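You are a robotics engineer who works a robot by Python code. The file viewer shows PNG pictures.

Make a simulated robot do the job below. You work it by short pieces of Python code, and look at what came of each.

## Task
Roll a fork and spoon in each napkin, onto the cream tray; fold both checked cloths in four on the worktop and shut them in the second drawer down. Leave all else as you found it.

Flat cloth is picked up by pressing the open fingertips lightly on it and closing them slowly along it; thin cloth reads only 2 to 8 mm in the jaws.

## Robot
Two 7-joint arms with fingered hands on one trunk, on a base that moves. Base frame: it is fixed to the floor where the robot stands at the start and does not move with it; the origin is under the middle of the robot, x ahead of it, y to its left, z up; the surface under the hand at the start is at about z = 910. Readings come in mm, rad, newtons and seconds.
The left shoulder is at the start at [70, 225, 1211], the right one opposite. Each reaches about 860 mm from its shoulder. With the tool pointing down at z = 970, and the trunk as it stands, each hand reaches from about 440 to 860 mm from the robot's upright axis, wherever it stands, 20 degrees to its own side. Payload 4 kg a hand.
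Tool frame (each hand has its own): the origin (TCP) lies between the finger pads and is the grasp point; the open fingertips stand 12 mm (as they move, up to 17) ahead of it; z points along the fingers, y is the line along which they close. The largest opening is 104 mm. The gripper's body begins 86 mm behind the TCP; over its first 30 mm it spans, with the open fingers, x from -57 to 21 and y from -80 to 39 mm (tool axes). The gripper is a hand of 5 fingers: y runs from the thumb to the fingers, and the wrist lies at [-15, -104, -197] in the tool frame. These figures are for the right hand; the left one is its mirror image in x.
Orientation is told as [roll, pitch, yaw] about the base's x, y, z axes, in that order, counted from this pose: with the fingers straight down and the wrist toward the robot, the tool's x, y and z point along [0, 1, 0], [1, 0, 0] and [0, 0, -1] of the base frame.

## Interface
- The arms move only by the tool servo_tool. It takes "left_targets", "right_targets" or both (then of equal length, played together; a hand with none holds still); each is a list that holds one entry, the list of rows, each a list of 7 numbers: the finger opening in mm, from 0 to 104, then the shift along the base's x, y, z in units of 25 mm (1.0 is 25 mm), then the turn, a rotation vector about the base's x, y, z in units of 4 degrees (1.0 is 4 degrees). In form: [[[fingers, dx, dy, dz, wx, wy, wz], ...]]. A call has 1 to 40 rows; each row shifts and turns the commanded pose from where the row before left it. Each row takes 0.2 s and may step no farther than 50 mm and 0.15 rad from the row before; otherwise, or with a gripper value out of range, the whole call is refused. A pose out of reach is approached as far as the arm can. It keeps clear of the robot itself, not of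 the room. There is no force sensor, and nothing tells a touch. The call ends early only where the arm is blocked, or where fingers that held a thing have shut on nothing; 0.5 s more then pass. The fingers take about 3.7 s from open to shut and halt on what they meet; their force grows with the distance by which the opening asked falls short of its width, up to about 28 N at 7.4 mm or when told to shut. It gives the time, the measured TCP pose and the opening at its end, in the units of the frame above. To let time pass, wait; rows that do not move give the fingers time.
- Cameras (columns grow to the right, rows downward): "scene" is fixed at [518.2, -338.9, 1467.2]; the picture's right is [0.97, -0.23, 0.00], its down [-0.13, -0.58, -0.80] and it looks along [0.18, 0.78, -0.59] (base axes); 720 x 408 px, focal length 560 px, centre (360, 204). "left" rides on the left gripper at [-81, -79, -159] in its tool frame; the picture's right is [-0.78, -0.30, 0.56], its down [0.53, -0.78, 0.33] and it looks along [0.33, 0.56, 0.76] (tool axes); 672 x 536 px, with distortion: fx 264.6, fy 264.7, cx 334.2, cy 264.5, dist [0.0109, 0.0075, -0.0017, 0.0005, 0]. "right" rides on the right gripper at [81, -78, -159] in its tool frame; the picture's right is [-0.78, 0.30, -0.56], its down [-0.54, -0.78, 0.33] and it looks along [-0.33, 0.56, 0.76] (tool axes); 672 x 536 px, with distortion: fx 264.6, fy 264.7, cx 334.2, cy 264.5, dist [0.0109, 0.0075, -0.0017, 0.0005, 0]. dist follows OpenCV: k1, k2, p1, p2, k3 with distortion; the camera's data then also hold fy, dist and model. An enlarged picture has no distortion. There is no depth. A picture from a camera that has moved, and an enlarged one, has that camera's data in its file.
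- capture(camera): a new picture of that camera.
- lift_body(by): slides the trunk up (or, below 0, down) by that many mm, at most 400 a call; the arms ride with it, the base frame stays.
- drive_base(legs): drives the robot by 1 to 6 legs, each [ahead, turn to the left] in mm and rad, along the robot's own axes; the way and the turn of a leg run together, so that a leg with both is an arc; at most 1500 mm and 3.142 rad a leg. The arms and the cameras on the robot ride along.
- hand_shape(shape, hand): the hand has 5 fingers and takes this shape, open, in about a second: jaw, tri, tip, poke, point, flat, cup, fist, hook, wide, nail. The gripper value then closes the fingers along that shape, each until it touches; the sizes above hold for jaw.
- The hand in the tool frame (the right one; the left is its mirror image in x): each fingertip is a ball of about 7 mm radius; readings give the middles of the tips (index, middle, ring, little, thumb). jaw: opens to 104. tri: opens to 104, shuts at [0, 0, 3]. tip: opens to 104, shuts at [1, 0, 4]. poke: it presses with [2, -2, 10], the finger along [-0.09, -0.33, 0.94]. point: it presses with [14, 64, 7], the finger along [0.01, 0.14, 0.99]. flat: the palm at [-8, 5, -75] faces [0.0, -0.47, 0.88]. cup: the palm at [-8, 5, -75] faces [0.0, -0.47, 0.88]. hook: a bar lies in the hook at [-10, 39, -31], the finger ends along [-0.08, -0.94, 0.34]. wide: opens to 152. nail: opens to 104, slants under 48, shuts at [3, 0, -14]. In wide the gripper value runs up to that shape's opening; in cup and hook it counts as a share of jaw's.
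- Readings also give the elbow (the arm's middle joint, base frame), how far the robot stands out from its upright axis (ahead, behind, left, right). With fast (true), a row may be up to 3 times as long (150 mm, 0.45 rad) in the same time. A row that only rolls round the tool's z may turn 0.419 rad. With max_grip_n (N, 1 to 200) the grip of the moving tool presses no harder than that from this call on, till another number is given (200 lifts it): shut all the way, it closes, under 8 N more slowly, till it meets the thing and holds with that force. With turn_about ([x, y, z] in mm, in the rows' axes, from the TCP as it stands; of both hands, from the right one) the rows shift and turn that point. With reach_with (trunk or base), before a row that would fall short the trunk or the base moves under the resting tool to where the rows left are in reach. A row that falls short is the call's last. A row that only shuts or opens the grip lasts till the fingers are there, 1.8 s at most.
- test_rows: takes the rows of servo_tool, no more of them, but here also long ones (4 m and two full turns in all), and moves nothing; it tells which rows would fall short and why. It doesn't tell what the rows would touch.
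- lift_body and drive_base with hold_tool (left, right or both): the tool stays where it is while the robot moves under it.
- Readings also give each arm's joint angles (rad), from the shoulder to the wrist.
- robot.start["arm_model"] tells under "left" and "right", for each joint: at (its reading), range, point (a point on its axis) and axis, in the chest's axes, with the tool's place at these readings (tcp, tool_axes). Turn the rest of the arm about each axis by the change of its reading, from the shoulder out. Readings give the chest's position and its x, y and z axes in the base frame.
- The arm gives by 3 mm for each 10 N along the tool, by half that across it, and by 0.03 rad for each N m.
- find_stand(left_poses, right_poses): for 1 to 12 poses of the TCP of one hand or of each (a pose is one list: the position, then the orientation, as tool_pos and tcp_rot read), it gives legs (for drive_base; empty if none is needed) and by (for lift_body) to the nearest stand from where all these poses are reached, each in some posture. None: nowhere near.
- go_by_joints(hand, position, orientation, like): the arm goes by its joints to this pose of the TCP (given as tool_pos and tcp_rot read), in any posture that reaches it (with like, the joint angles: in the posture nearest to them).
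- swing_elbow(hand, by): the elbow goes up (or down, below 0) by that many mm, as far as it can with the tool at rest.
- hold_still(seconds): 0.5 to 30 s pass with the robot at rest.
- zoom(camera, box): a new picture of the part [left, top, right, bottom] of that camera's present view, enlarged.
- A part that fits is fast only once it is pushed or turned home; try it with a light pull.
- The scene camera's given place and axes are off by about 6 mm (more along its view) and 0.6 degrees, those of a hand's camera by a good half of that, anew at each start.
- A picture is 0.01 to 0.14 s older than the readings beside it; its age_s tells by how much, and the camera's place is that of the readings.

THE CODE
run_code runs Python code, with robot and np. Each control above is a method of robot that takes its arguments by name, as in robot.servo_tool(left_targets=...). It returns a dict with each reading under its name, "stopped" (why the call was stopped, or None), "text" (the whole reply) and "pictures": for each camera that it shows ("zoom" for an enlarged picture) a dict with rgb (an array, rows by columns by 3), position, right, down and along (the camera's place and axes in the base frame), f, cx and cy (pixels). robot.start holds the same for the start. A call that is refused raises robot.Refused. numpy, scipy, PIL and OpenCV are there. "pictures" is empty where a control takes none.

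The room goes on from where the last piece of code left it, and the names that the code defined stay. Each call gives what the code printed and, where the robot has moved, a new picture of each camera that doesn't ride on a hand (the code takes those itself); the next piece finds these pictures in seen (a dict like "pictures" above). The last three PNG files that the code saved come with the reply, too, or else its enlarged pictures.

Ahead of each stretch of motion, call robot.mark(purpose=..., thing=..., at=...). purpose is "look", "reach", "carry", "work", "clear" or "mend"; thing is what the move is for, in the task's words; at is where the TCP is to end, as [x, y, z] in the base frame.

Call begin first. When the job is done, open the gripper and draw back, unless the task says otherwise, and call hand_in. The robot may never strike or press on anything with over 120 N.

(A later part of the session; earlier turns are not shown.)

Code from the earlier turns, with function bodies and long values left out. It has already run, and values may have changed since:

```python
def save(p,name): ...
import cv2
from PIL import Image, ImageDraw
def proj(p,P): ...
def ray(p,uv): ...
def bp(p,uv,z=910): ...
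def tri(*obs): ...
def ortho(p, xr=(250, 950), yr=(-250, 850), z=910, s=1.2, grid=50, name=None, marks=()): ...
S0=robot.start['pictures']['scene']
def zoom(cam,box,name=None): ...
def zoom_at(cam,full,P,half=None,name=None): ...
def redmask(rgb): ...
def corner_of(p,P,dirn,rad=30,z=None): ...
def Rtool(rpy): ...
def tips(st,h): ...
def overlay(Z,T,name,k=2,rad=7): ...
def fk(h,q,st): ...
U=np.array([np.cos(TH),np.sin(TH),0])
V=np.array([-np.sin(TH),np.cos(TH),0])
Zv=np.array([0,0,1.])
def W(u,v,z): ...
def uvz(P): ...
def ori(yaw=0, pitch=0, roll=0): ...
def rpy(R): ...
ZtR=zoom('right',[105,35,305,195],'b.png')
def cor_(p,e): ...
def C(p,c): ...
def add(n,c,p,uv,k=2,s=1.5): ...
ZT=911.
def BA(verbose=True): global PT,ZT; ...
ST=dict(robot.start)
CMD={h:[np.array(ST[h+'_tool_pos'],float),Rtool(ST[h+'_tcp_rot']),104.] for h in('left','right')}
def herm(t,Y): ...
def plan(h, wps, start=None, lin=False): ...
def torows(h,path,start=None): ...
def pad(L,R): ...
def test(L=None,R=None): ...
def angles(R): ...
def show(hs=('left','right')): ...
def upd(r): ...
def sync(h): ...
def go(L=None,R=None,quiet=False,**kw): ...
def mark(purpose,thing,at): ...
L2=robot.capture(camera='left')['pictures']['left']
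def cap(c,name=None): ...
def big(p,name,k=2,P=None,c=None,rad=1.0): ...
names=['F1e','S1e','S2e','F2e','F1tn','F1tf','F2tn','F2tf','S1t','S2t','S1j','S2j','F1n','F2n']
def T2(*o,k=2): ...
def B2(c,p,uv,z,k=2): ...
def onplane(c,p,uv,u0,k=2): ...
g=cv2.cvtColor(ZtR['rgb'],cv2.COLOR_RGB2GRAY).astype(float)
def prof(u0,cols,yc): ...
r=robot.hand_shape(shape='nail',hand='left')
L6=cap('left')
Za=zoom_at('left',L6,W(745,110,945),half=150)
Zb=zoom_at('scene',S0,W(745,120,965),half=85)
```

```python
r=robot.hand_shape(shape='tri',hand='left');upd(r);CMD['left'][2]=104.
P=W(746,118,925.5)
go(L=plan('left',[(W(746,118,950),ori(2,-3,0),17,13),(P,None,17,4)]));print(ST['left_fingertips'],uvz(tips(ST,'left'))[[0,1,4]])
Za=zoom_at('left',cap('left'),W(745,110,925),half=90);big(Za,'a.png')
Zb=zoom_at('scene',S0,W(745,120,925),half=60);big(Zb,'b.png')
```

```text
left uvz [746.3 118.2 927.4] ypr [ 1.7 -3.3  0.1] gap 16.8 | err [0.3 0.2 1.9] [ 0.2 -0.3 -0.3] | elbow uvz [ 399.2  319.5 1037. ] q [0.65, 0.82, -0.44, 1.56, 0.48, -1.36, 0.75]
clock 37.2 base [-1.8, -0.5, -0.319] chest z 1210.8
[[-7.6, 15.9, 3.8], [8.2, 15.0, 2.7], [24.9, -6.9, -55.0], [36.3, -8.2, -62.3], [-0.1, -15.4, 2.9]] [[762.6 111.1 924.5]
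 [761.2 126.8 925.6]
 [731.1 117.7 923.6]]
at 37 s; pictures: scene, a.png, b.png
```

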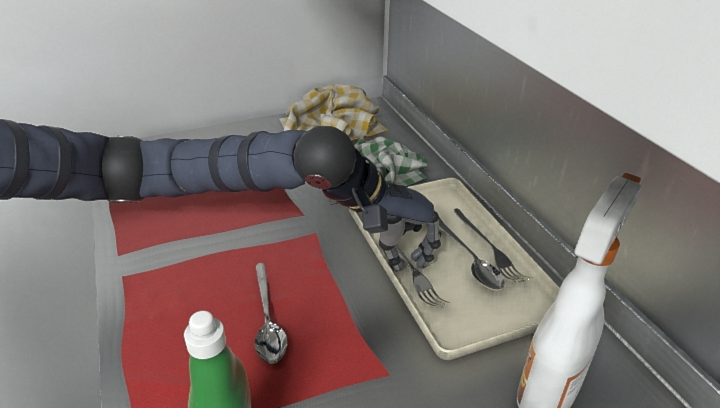

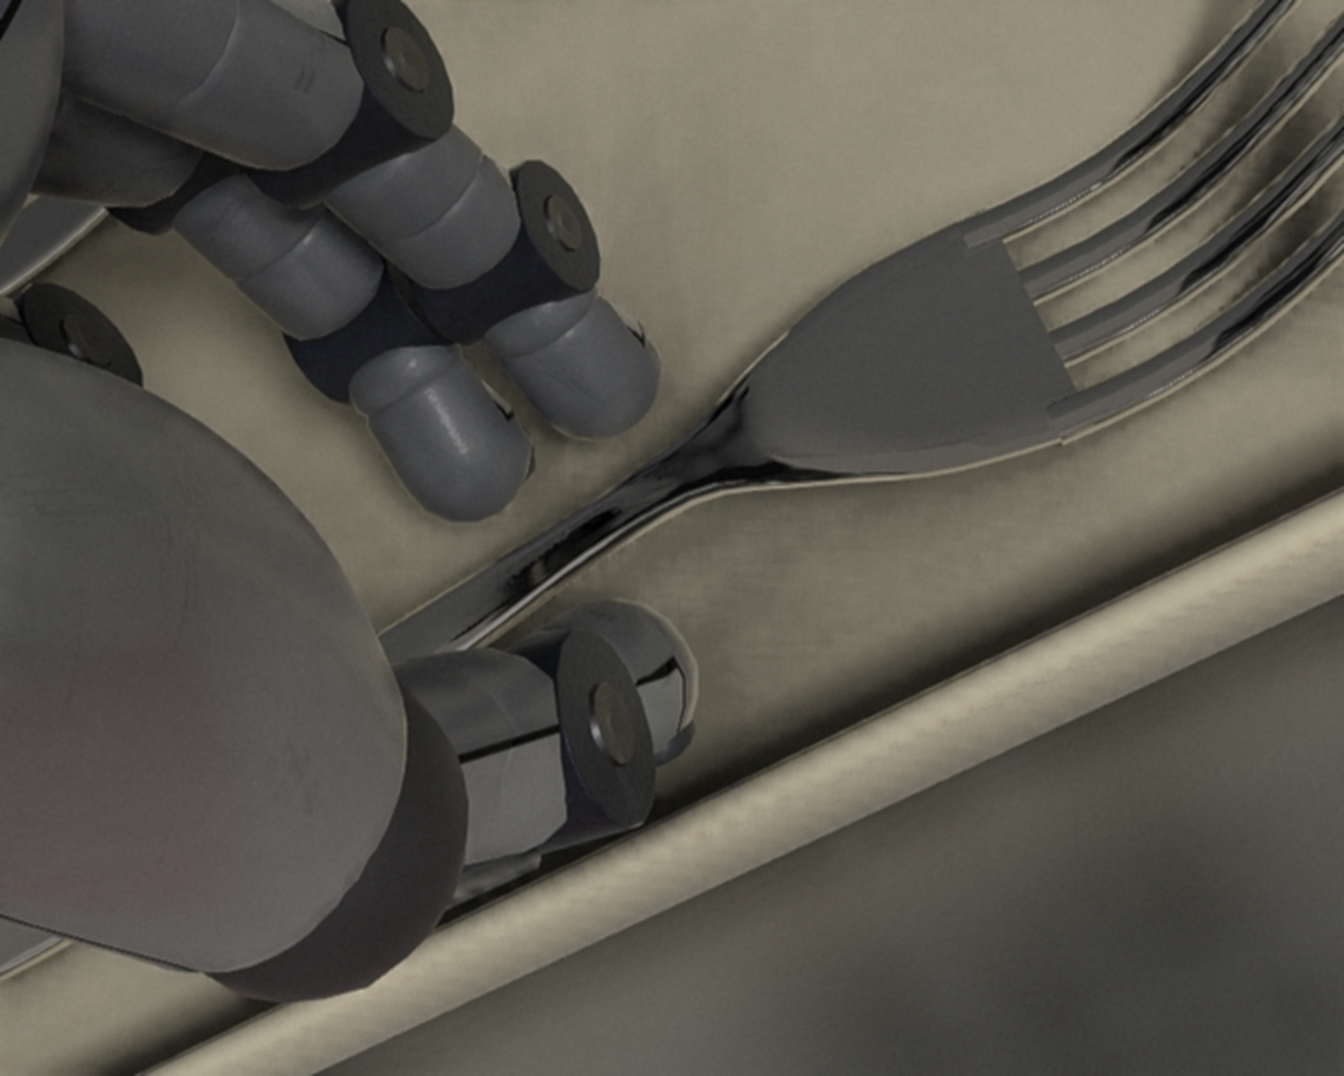

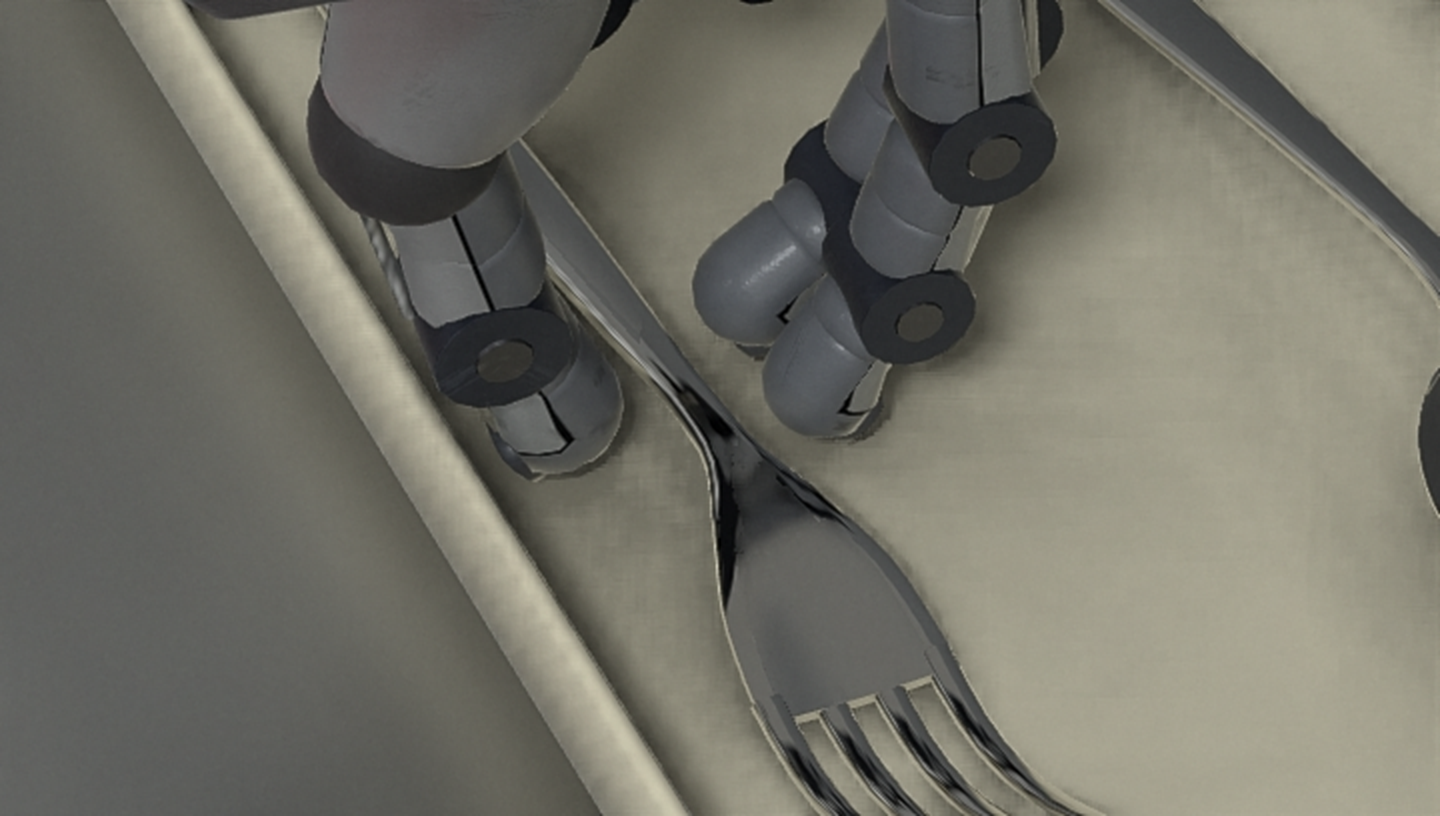

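```python
go(L=plan('left',[(W(745.5,118,926.5),None,3,4),(None,None,3,2)],lin=True),max_grip_n=8);print(ST['left_fingertips'],uvz(tips(ST,'left'))[[0,1,4]])
Za=zoom_at('left',cap('left'),W(745,110,925),half=90);big(Za,'a.png')
Zb=zoom_at('scene',S0,W(745,120,925),half=70);big(Zb,'b.png')
```

```text
left uvz [745.5 118.4 925.9] ypr [ 1.7 -3.2  0.2] gap 12.2 | err [ 0.   0.4 -0.6] [ 0.3 -0.2 -0.3] | elbow uvz [ 398.3  320.6 1036. ] q [0.64, 0.82, -0.44, 1.57, 0.48, -1.36, 0.75]
clock 39.1 base [-1.8, -0.5, -0.319] chest z 1210.7
[[-8.4, 10.1, 2.1], [7.3, 10.6, 2.8], [24.9, -5.8, -63.7], [36.5, -6.6, -69.8], [-1.0, -8.7, 0.8]] [[756.  110.3 924.3]
 [756.  126.  923.7]
 [736.9 117.1 924.6]]
at 39 s; pictures: scene, a.png, b.png
```

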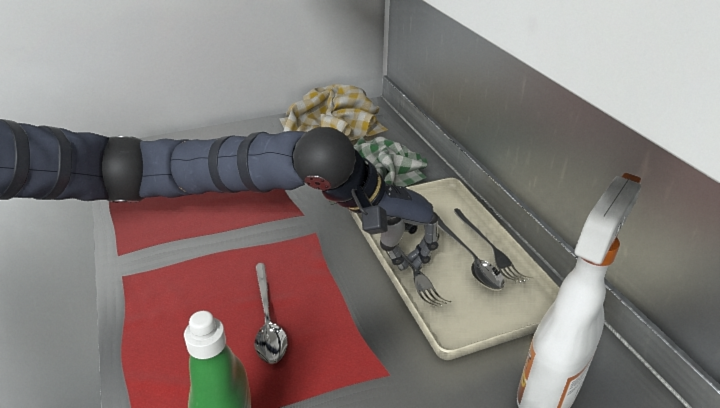

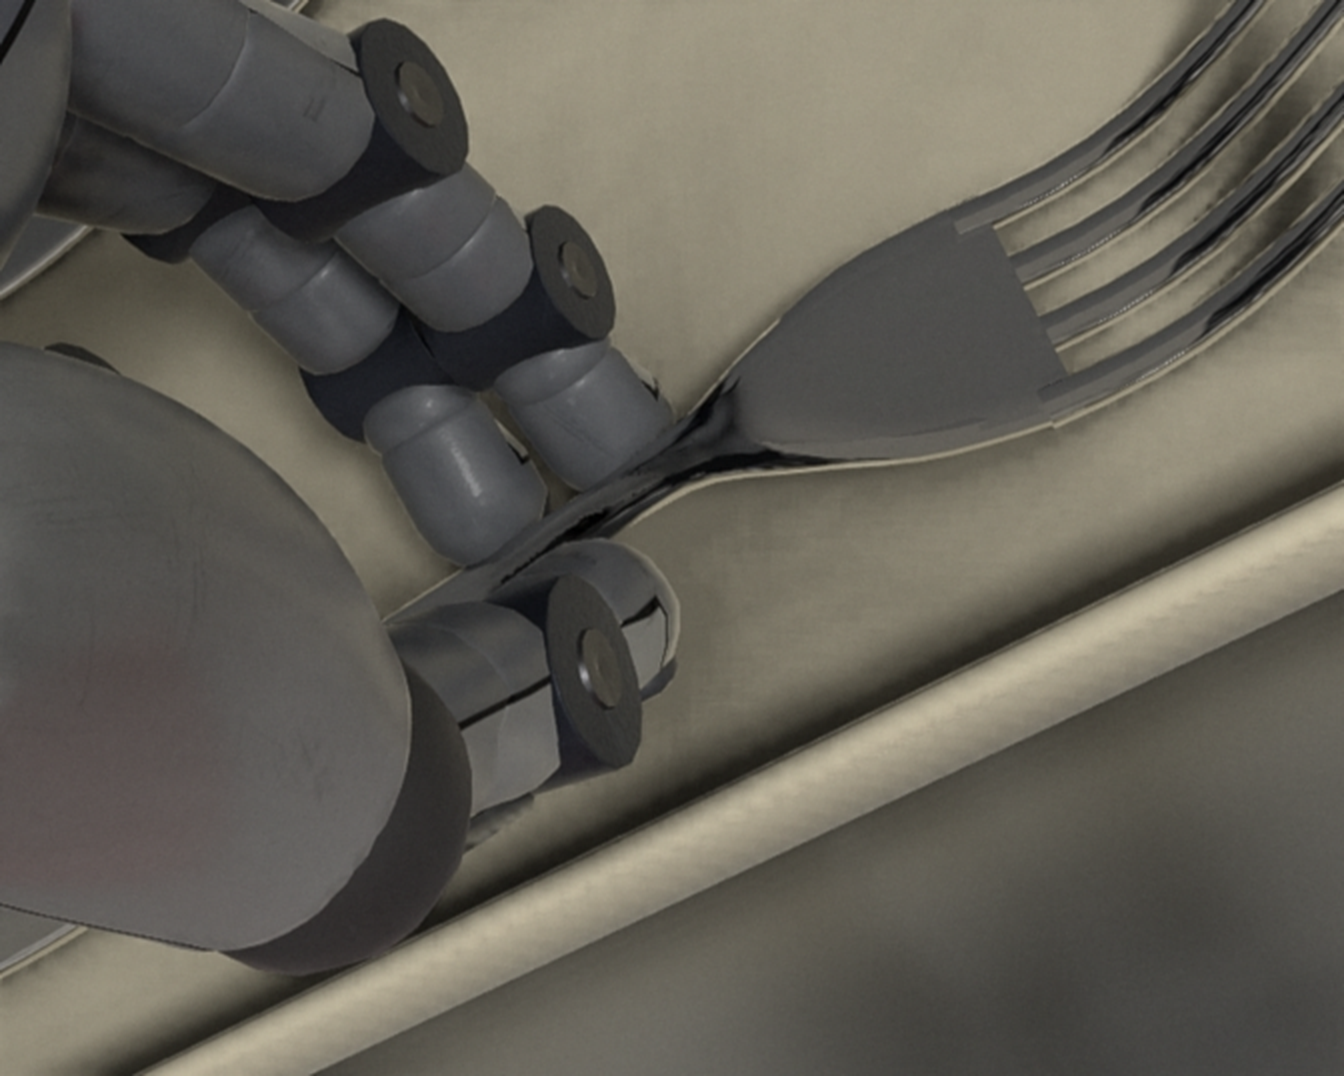

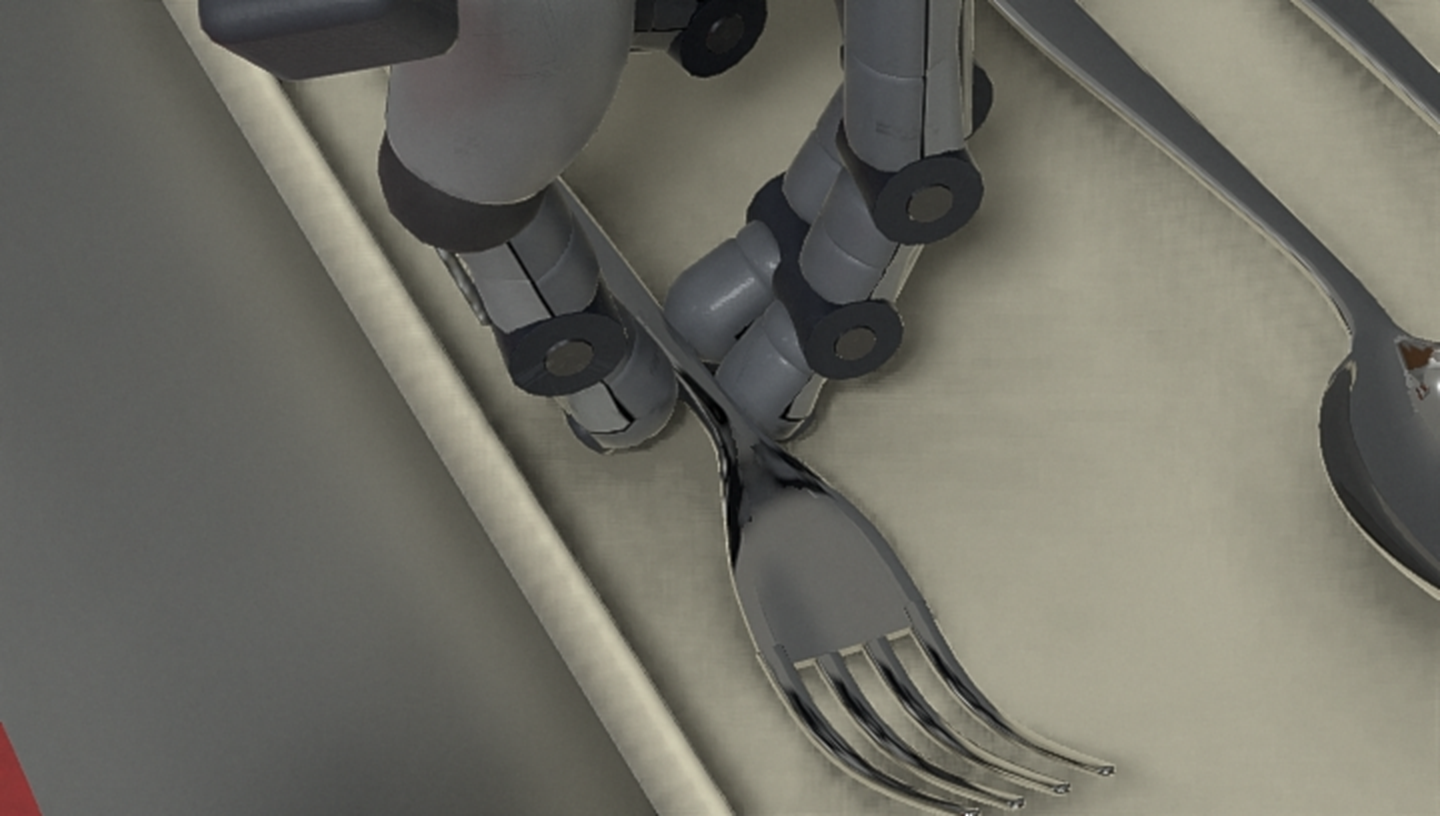

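```python
mark('carry','fork to the right napkin',W(535,125,945))
go(L=plan('left',[(W(745.5,118,929),None,3,3),(W(745.5,118,960),None,3,5)]));print(ST['left_fingertips'])
Za=zoom_at('left',cap('left'),CMD['left'][0],half=170);big(Za,'a.png')
Zb=zoom_at('scene',S0,CMD['left'][0],half=100);big(Zb,'b.png')
```

```text
left uvz [745.6 118.1 960.1] ypr [ 1.7 -3.3  0.1] gap 12.2 | err [0.1 0.1 0.1] [ 0.2 -0.3 -0.3] | elbow uvz [ 407.3  319.5 1047. ] q [0.7, 0.83, -0.42, 1.6, 0.5, -1.43, 0.73]
clock 41.0 base [-1.8, -0.5, -0.319] chest z 1210.7
[[-8.4, 10.1, 2.1], [7.3, 10.6, 2.8], [24.8, -5.5, -65.0], [37.1, -5.7, -71.2], [-1.0, -8.7, 0.8]]
at 41 s; pictures: scene, a.png, b.png
```

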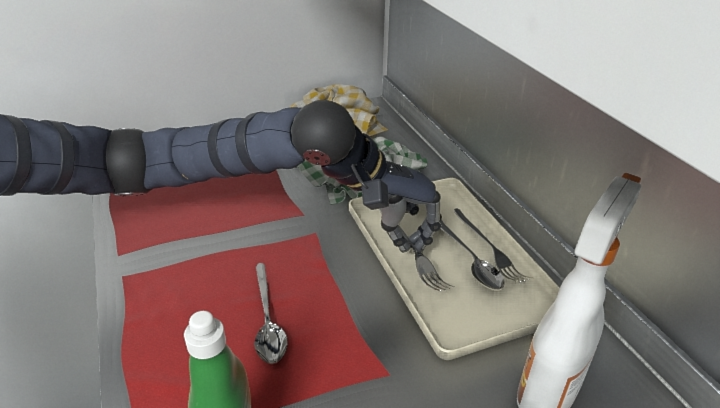

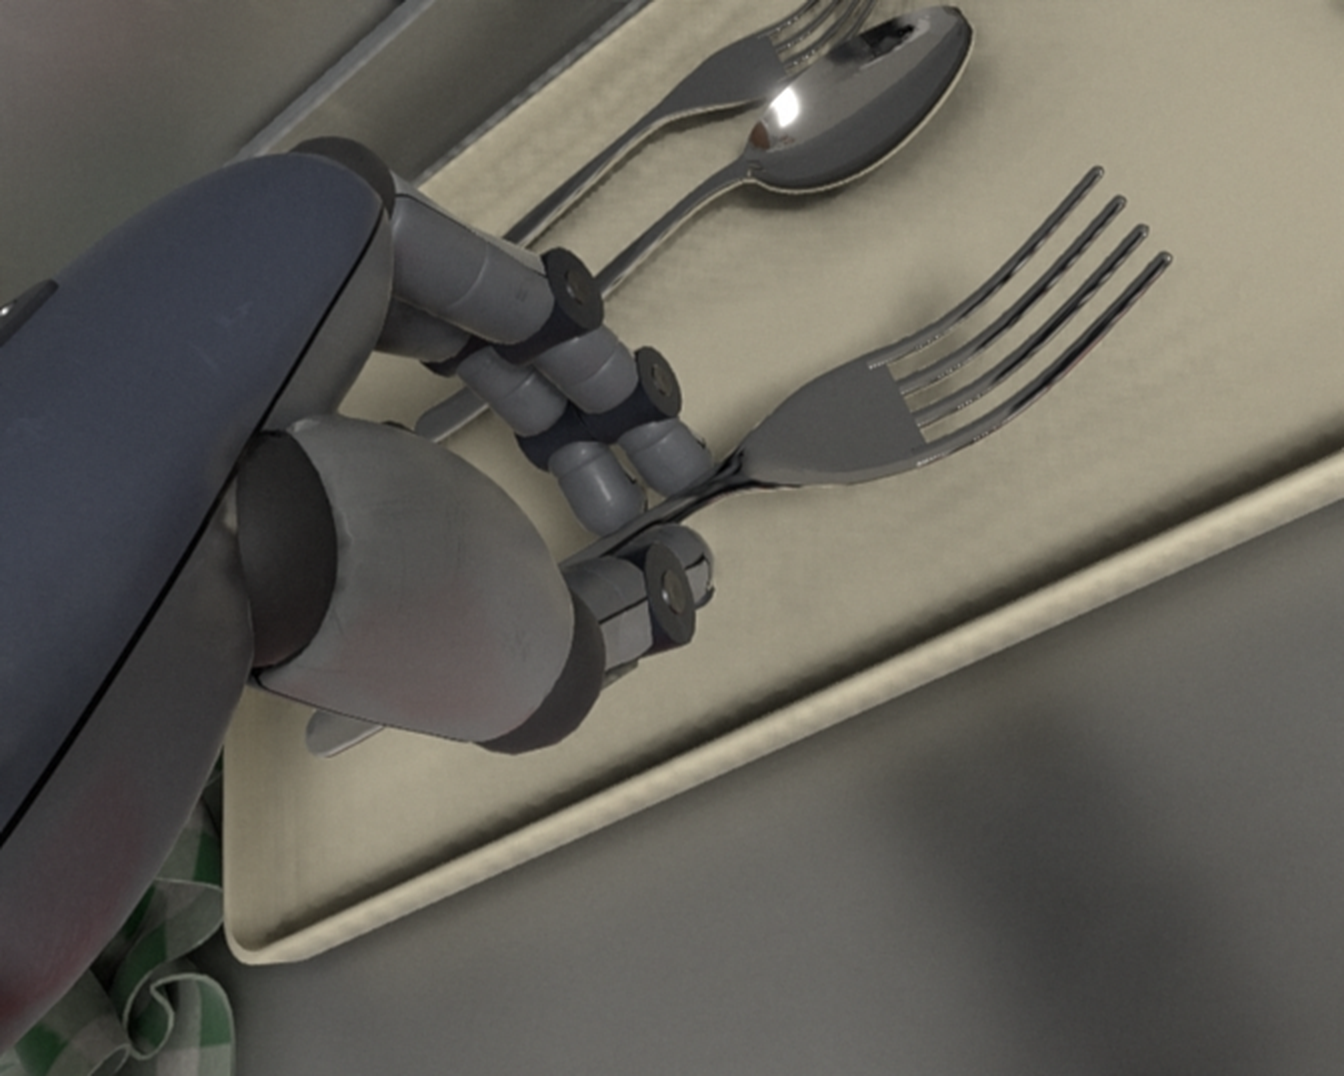

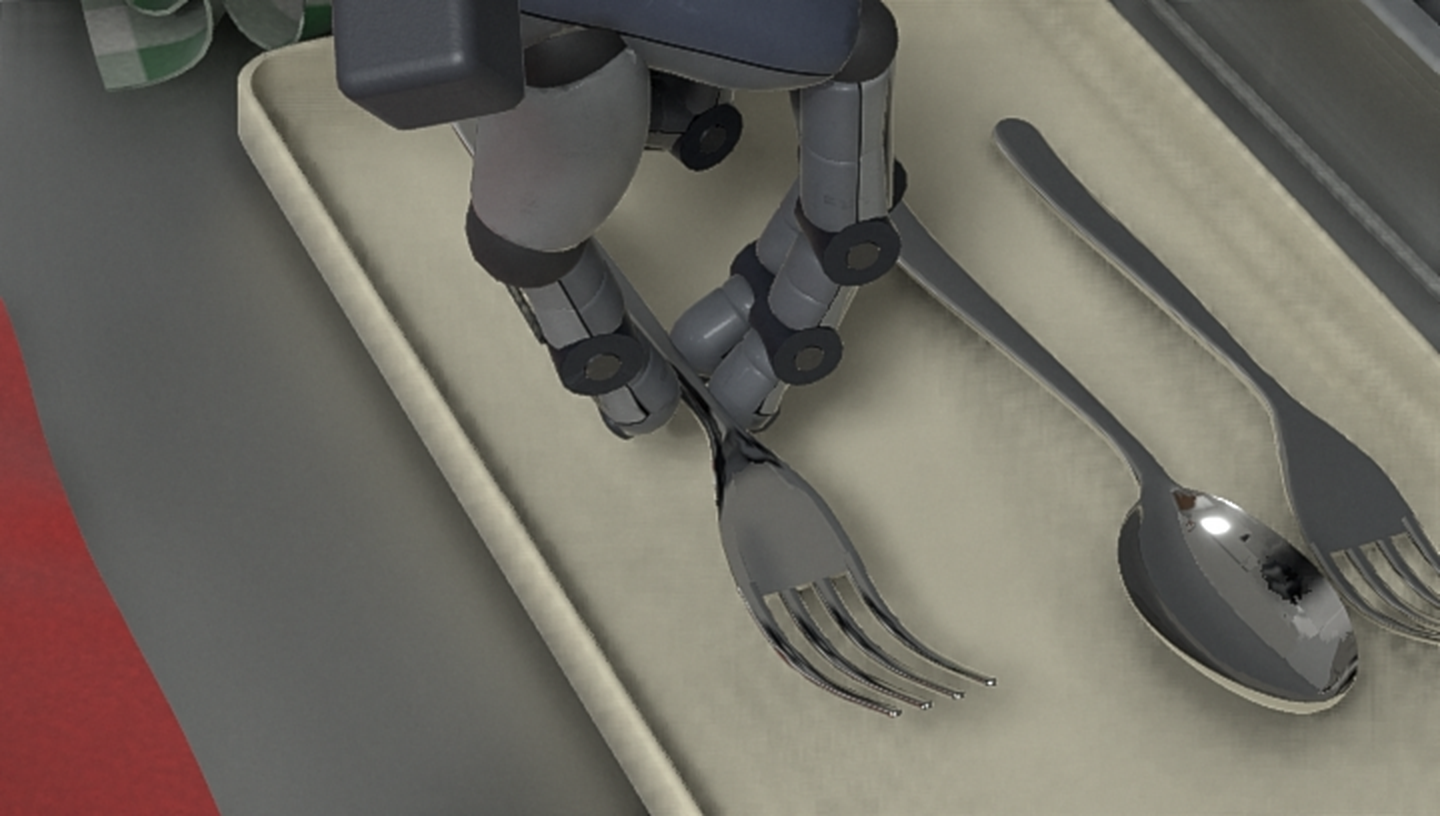

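```python
Pg=W(532,109,940)
pl=plan('left',[(W(720,117,975),None,3,4),(Pg+W(15,0,28),ori(-4,-3,0),3,8),(Pg,None,3,5)])
mark('carry','fork to the right napkin',Pg)
go(L=pl)
big(zoom_at('scene',S0,Pg,half=100),'a.png')
mark('clear','fork on the right napkin',Pg+W(0,0,35))
go(L=plan('left',[(None,None,22,1)]),quiet=True)
s2u=835.5
pl=plan('left',[(Pg+W(5,0,32),None,22,3),(W(s2u-25,110,975),ori(0,-3,0),19,10),(W(s2u,110,952),None,17,4)])
test(L=pl)
mark('reach','second spoon on the tray',W(s2u,110,930))
go(L=pl)
big(zoom_at('scene',S0,W(535,105,920),half=100),'b.png')
Za=zoom_at('left',cap('left'),W(s2u,100,930),half=120);big(Za,'c.png',P=[PT[n] for n in names],c='left')
```

```text
left uvz [532.  109.2 939.5] ypr [-4.1 -2.8  0.2] gap 12.2 | err [-0.   0.2 -0.5] [ 0.2  0.2 -0.1] | elbow uvz [ 320.4  414.1 1051. ] q [0.14, 1.07, -0.26, 2.38, 0.5, -1.58, 1.12]
clock 44.7 base [-1.8, -0.5, -0.319] chest z 1210.0
every row is in reach
left uvz [835.  110.4 952. ] ypr [-0.3 -3.1 -0.1] gap 16.8 | err [-0.5  0.4  0. ] [-0.1 -0.1 -0.3] | elbow uvz [ 447.4  253.9 1069. ] q [0.94, 0.66, -0.48, 1.1, 0.49, -1.23, 0.49]
clock 49.9 base [-1.8, -0.5, -0.319] chest z 1210.0
at 50 s; pictures: scene, a.png, b.png, c.png
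```

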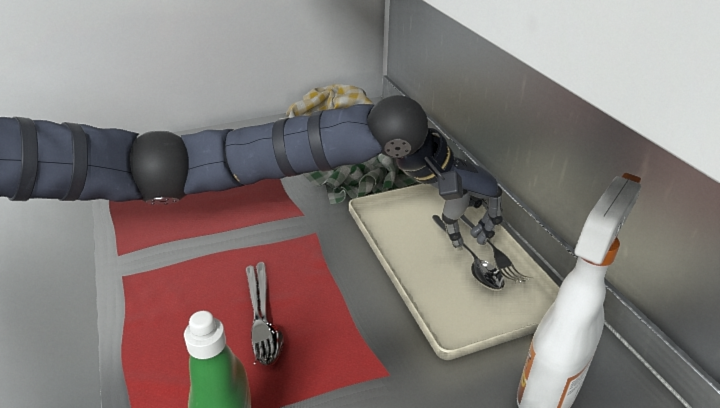

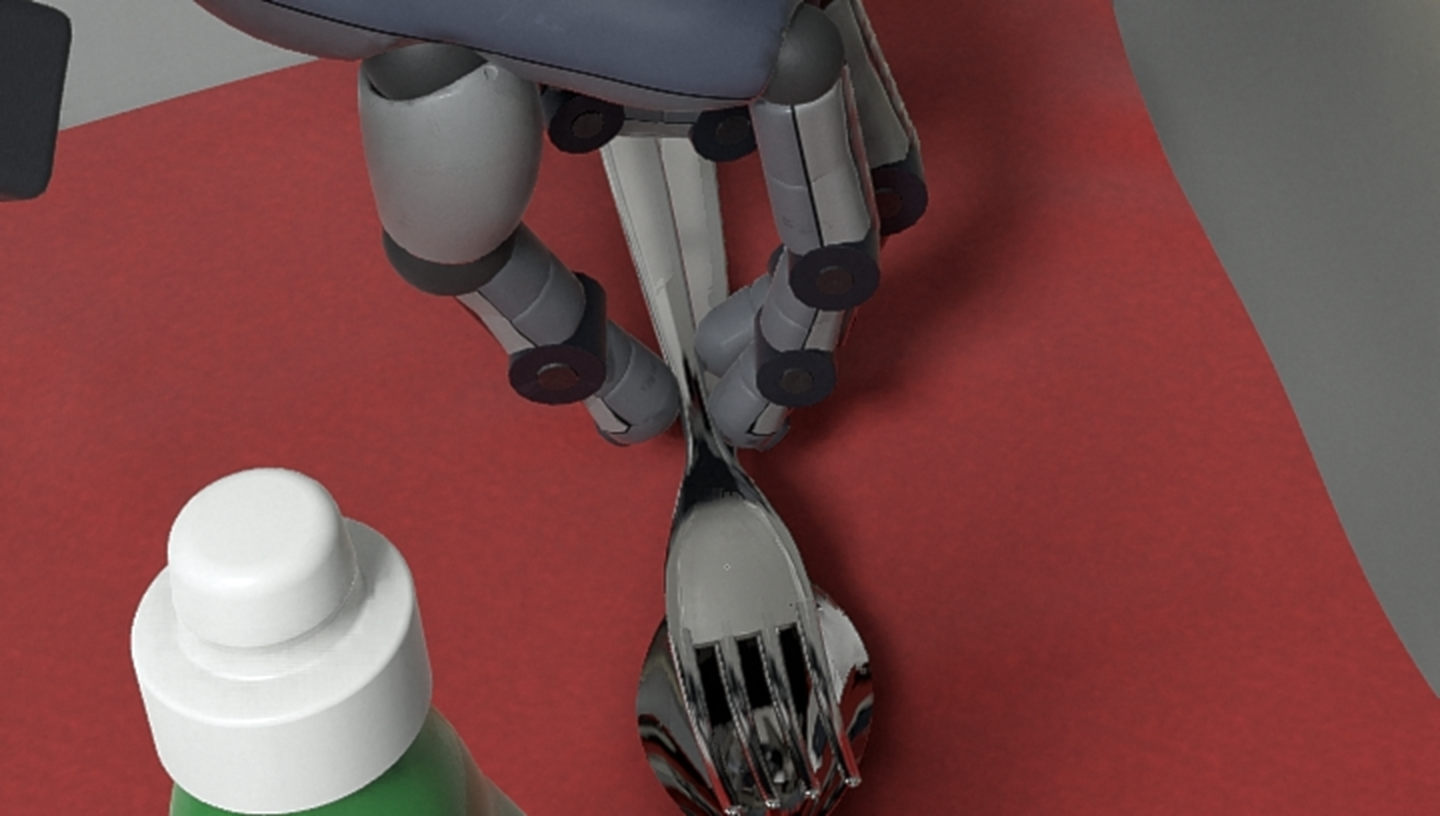

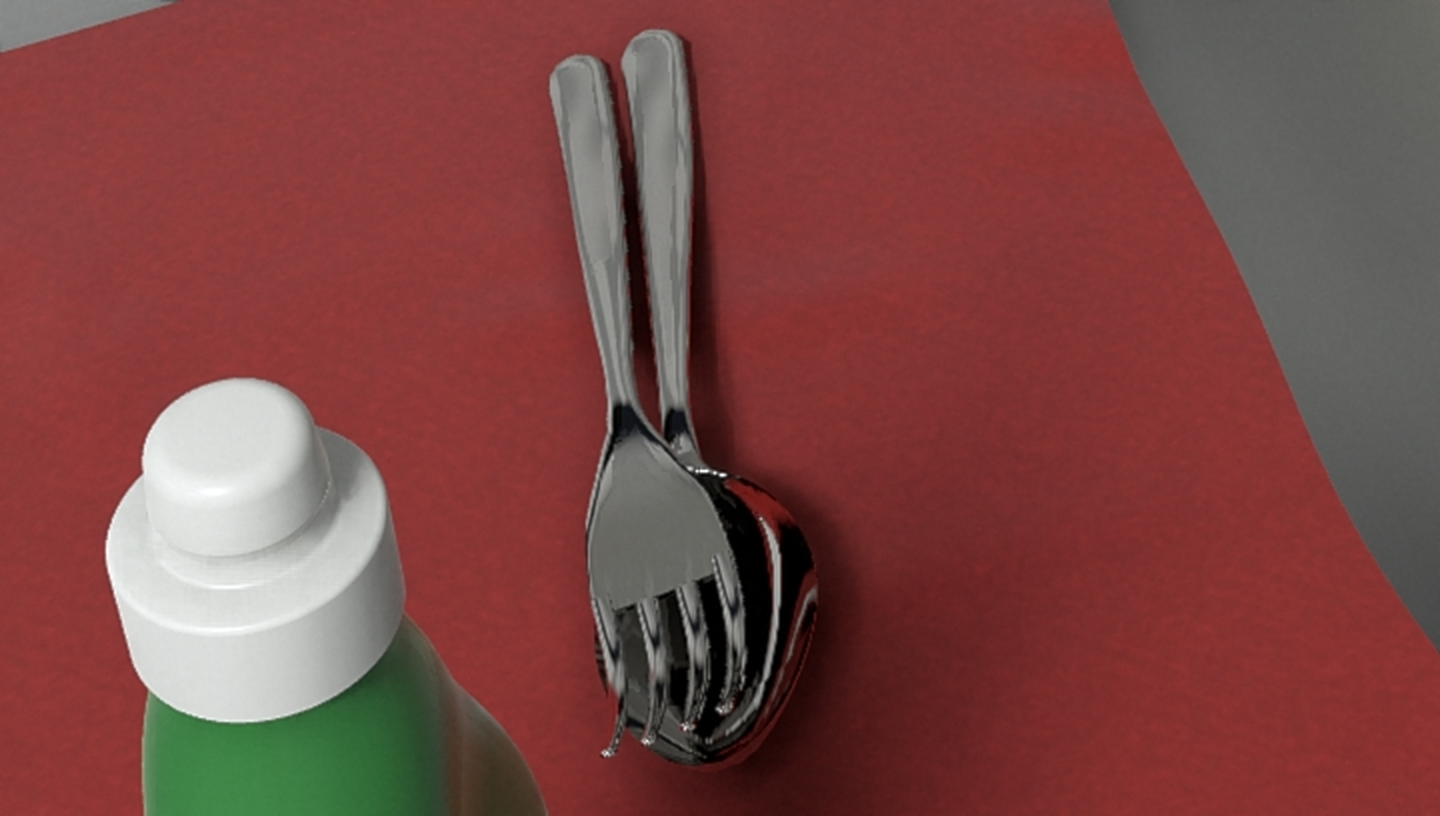

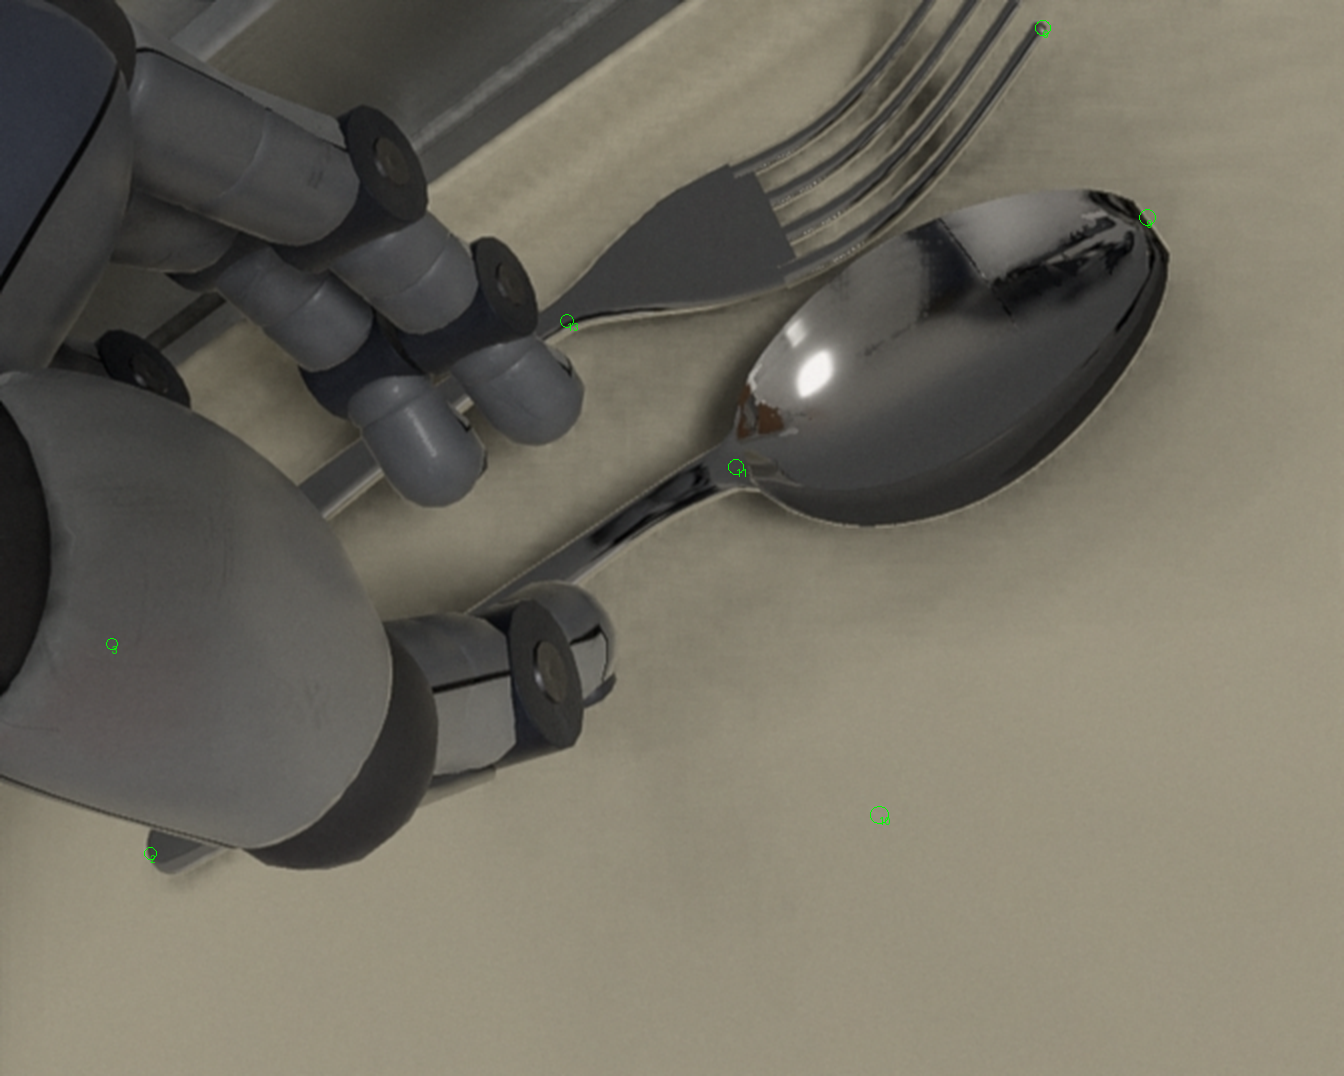

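```python
P=W(s2u-.5,112,929.8)
go(L=plan('left',[(P,ori(0,-3,-4),17,4)]),quiet=True)
go(L=plan('left',[(None,None,3,4),(None,None,3,2)],lin=True),max_grip_n=8);print(ST['left_fingertips'])
mark('carry','second spoon to the left napkin',W(530,445,928))
go(L=plan('left',[(P+[0,0,4],None,3,2),(P+W(-8,0,40),None,3,4)]));print(ST['left_fingertips'])
Za=zoom_at('left',cap('left'),CMD['left'][0],half=170);big(Za,'a.png')
Zb=zoom_at('scene',S0,CMD['left'][0],half=100);big(Zb,'b.png')
def top(p,c,ur=(300,950),vr=(-150,700),z=None,s=1.5,grid=50,name=None,marks=()):
    z=ZT if z is None else z;q=C(p,c)
    Wd=int((vr[1]-vr[0])*s);H=int((ur[1]-ur[0])*s)
    Vv,Uu=np.meshgrid(vr[1]-(np.arange(Wd)+.5)/s,ur[1]-(np.arange(H)+.5)/s)
    uv=proj(q,Uu[...,None]*U+Vv[...,None]*V+z*Zv)-.5; uv=np.nan_to_num(uv,nan=-10).astype(np.float32)
    I=Image.fromarray(cv2.remap(p['rgb'],uv[...,0],uv[...,1],cv2.INTER_CUBIC));D=ImageDraw.Draw(I,'RGBA')
    if grid:
        for x in range(int(np.ceil(ur[0]/grid))*grid,int(ur[1])+1,grid):
            y=(ur[1]-x)*s;D.line([(0,y),(Wd,y)],fill=(0,255,255,60));D.text((2,y),str(x),fill=(255,255,0))
        for x in range(int(np.ceil(vr[0]/grid))*grid,int(vr[1])+1,grid):
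            y=(vr[1]-x)*s;D.line([(y,0),(y,H)],fill=(0,255,255,60));D.text((y+2,2),str(x),fill=(255,255,0))
    for m in marks:
        a=(vr[1]-m[1])*s;b=(ur[1]-m[0])*s;D.ellipse([a-4,b-4,a+4,b+4],outline=(255,0,255,255))
    if name:I.save(name)
    return I
S1=seen['scene']
top(L2,'left',name='c.png');
```

```text
left uvz [834.7 112.3 929.4] ypr [-0.1 -2.8 -3.9] gap 6.0 | err [-0.3  0.3 -0.4] [ 0.1  0.2 -0.1] | elbow uvz [ 440.3  261.9 1061. ] q [0.9, 0.68, -0.47, 1.08, 0.55, -1.16, 0.5]
clock 53.6 base [-1.8, -0.5, -0.319] chest z 1210.5
[[-8.8, 7.6, 3.4], [7.5, 9.4, 3.0], [24.2, -7.4, -55.8], [35.7, -8.2, -61.8], [0.1, -6.9, 1.7]]
left uvz [826.7 112.5 969.4] ypr [ 0.  -2.8 -3.8] gap 1.6 | err [-0.3  0.5 -0.4] [0.2 0.2 0. ] | elbow uvz [ 444.1  268.5 1072. ] q [0.93, 0.71, -0.45, 1.17, 0.56, -1.26, 0.51]
clock 55.3 base [-1.8, -0.5, -0.319] chest z 1210.5
[[-7.3, 6.4, 3.8], [8.3, 8.7, 3.5], [25.0, -5.4, -58.2], [35.4, -7.9, -64.6], [0.0, -6.4, 2.8]]
at 55 s; pictures: scene, a.png, b.png, c.png
```

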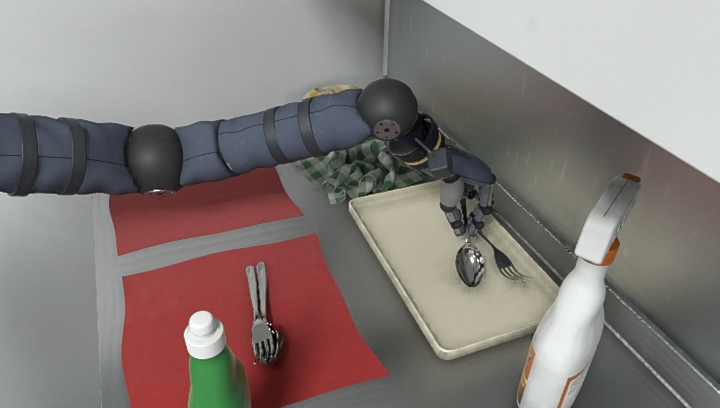

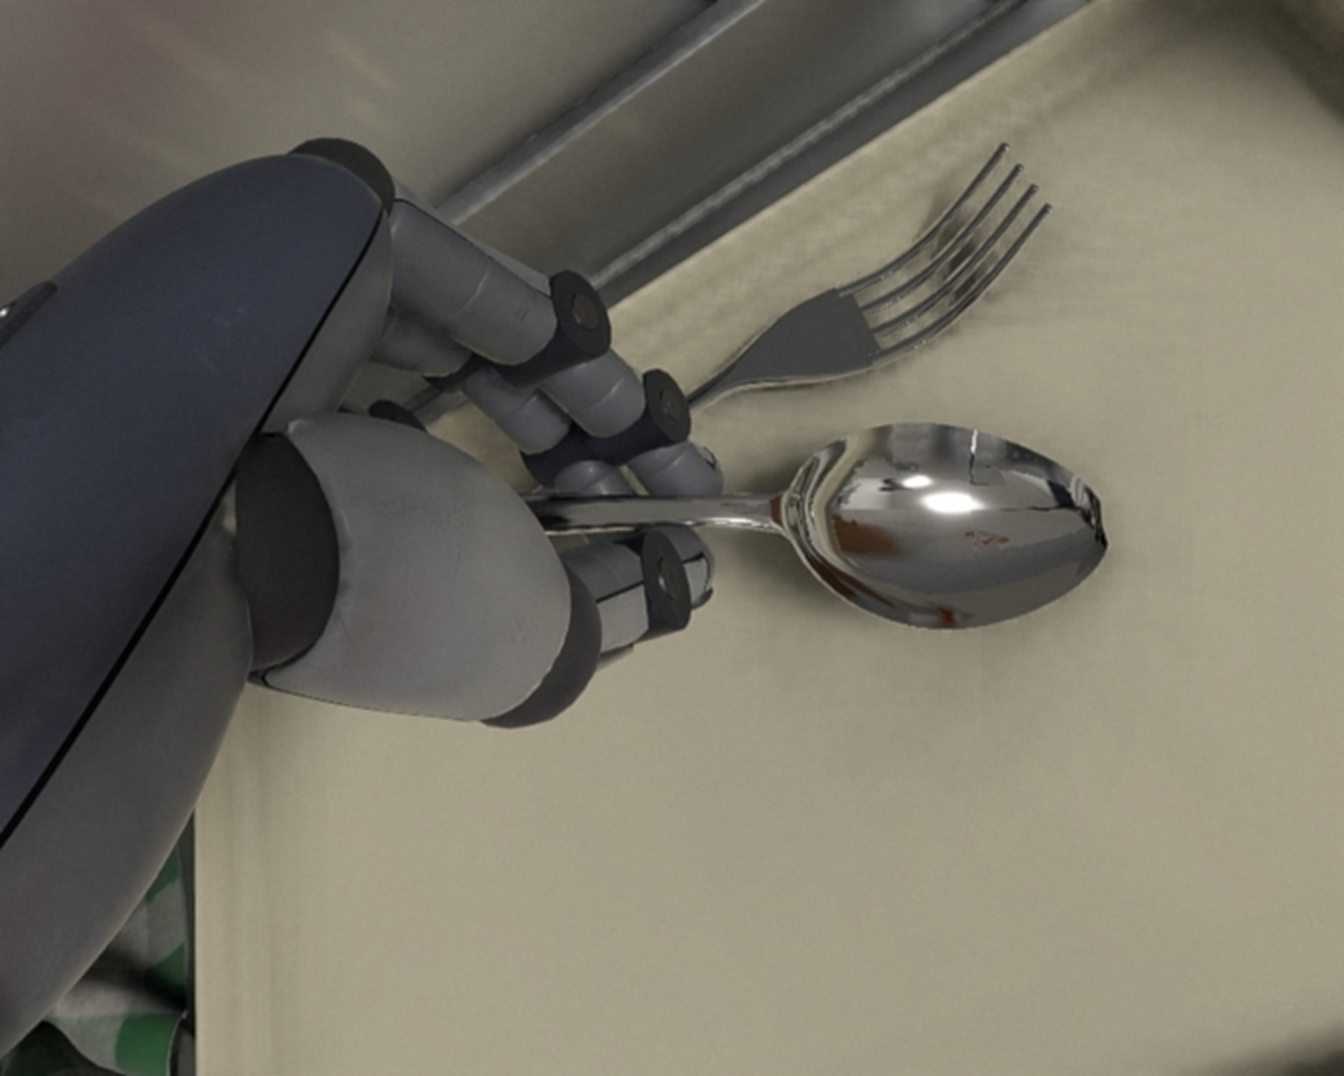

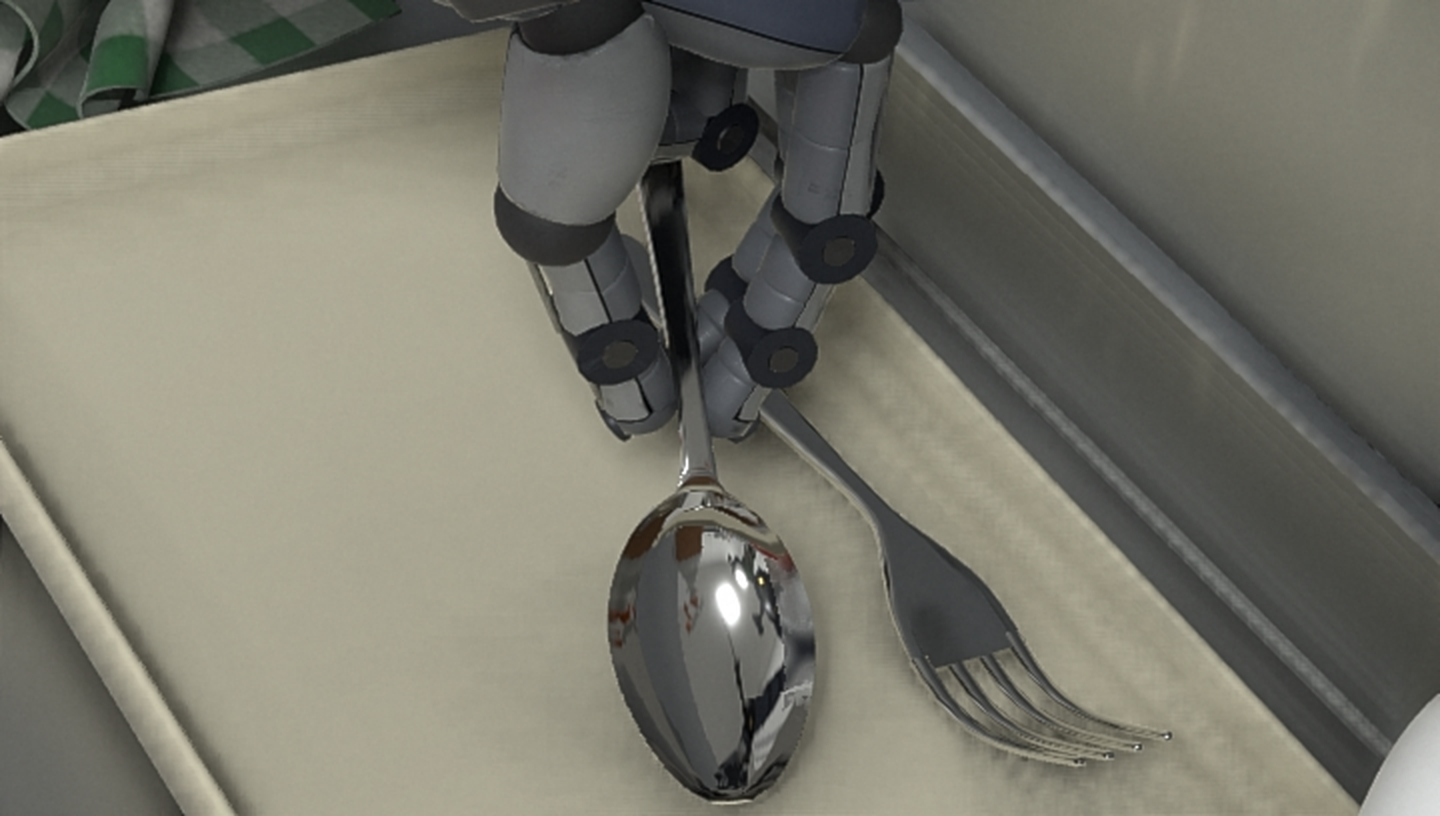

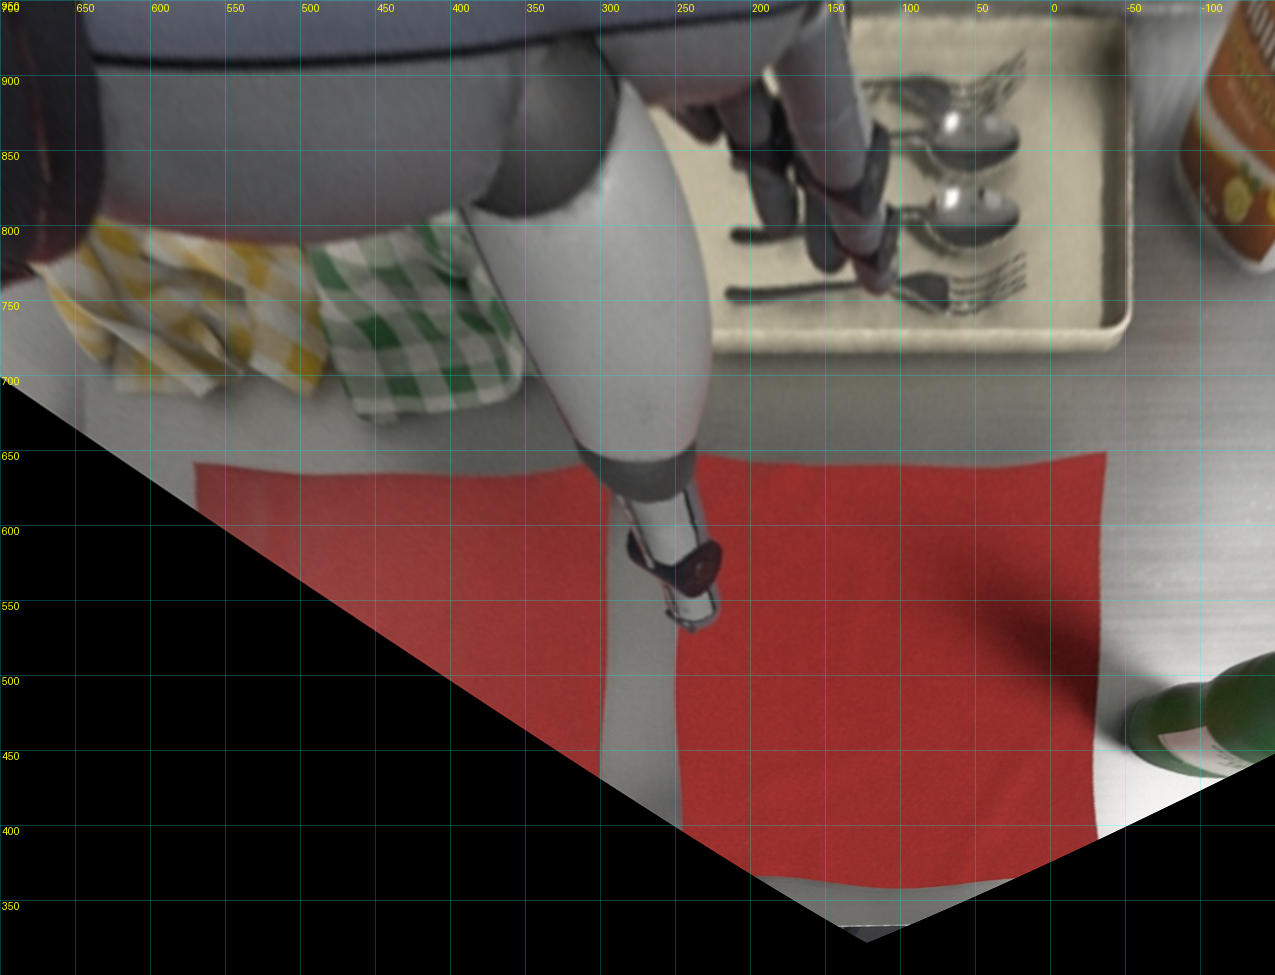

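```python
print('tip',T2(('left',Za,(1101,522)),('scene',Zb,(732,800))))
print('junction',T2(('left',Za,(785,510)),('scene',Zb,(698,480))))
print(uvz(tips(ST,'left'))[[0,1,4]])
```

```text
tip (array([807. ,  44.5, 925.4]), array([0., 0.]))
junction (array([820.1,  88.9, 964.9]), array([0.4, 0.4]))
[[833.3 104.9 966.4]
 [835.6 120.5 965.8]
 [820.5 112.3 966.3]]
at 55 s; pictures: none, as the robot has not moved
```

```python
mark('mend','second spoon on the tray',W(830,100,933))
go(L=plan('left',[(W(829,116,927.5),None,3,6)]),quiet=True)
go(L=plan('left',[(None,None,18,1)]))
Za=zoom_at('left',cap('left'),CMD['left'][0]+W(0,-20,0),half=150);big(Za,'a.png')
Zb=zoom_at('scene',S0,CMD['left'][0],half=100);big(Zb,'b.png')
```

```text
left uvz [828.7 116.2 927.3] ypr [-0.1 -2.8 -3.9] gap 19.6 | err [-0.3  0.2 -0.2] [ 0.1  0.2 -0.1] | elbow uvz [ 436.1  268.5 1057. ] q [0.87, 0.69, -0.45, 1.12, 0.55, -1.16, 0.51]
clock 57.9 base [-1.8, -0.5, -0.319] chest z 1210.6
at 58 s; pictures: scene, a.png, b.png
```

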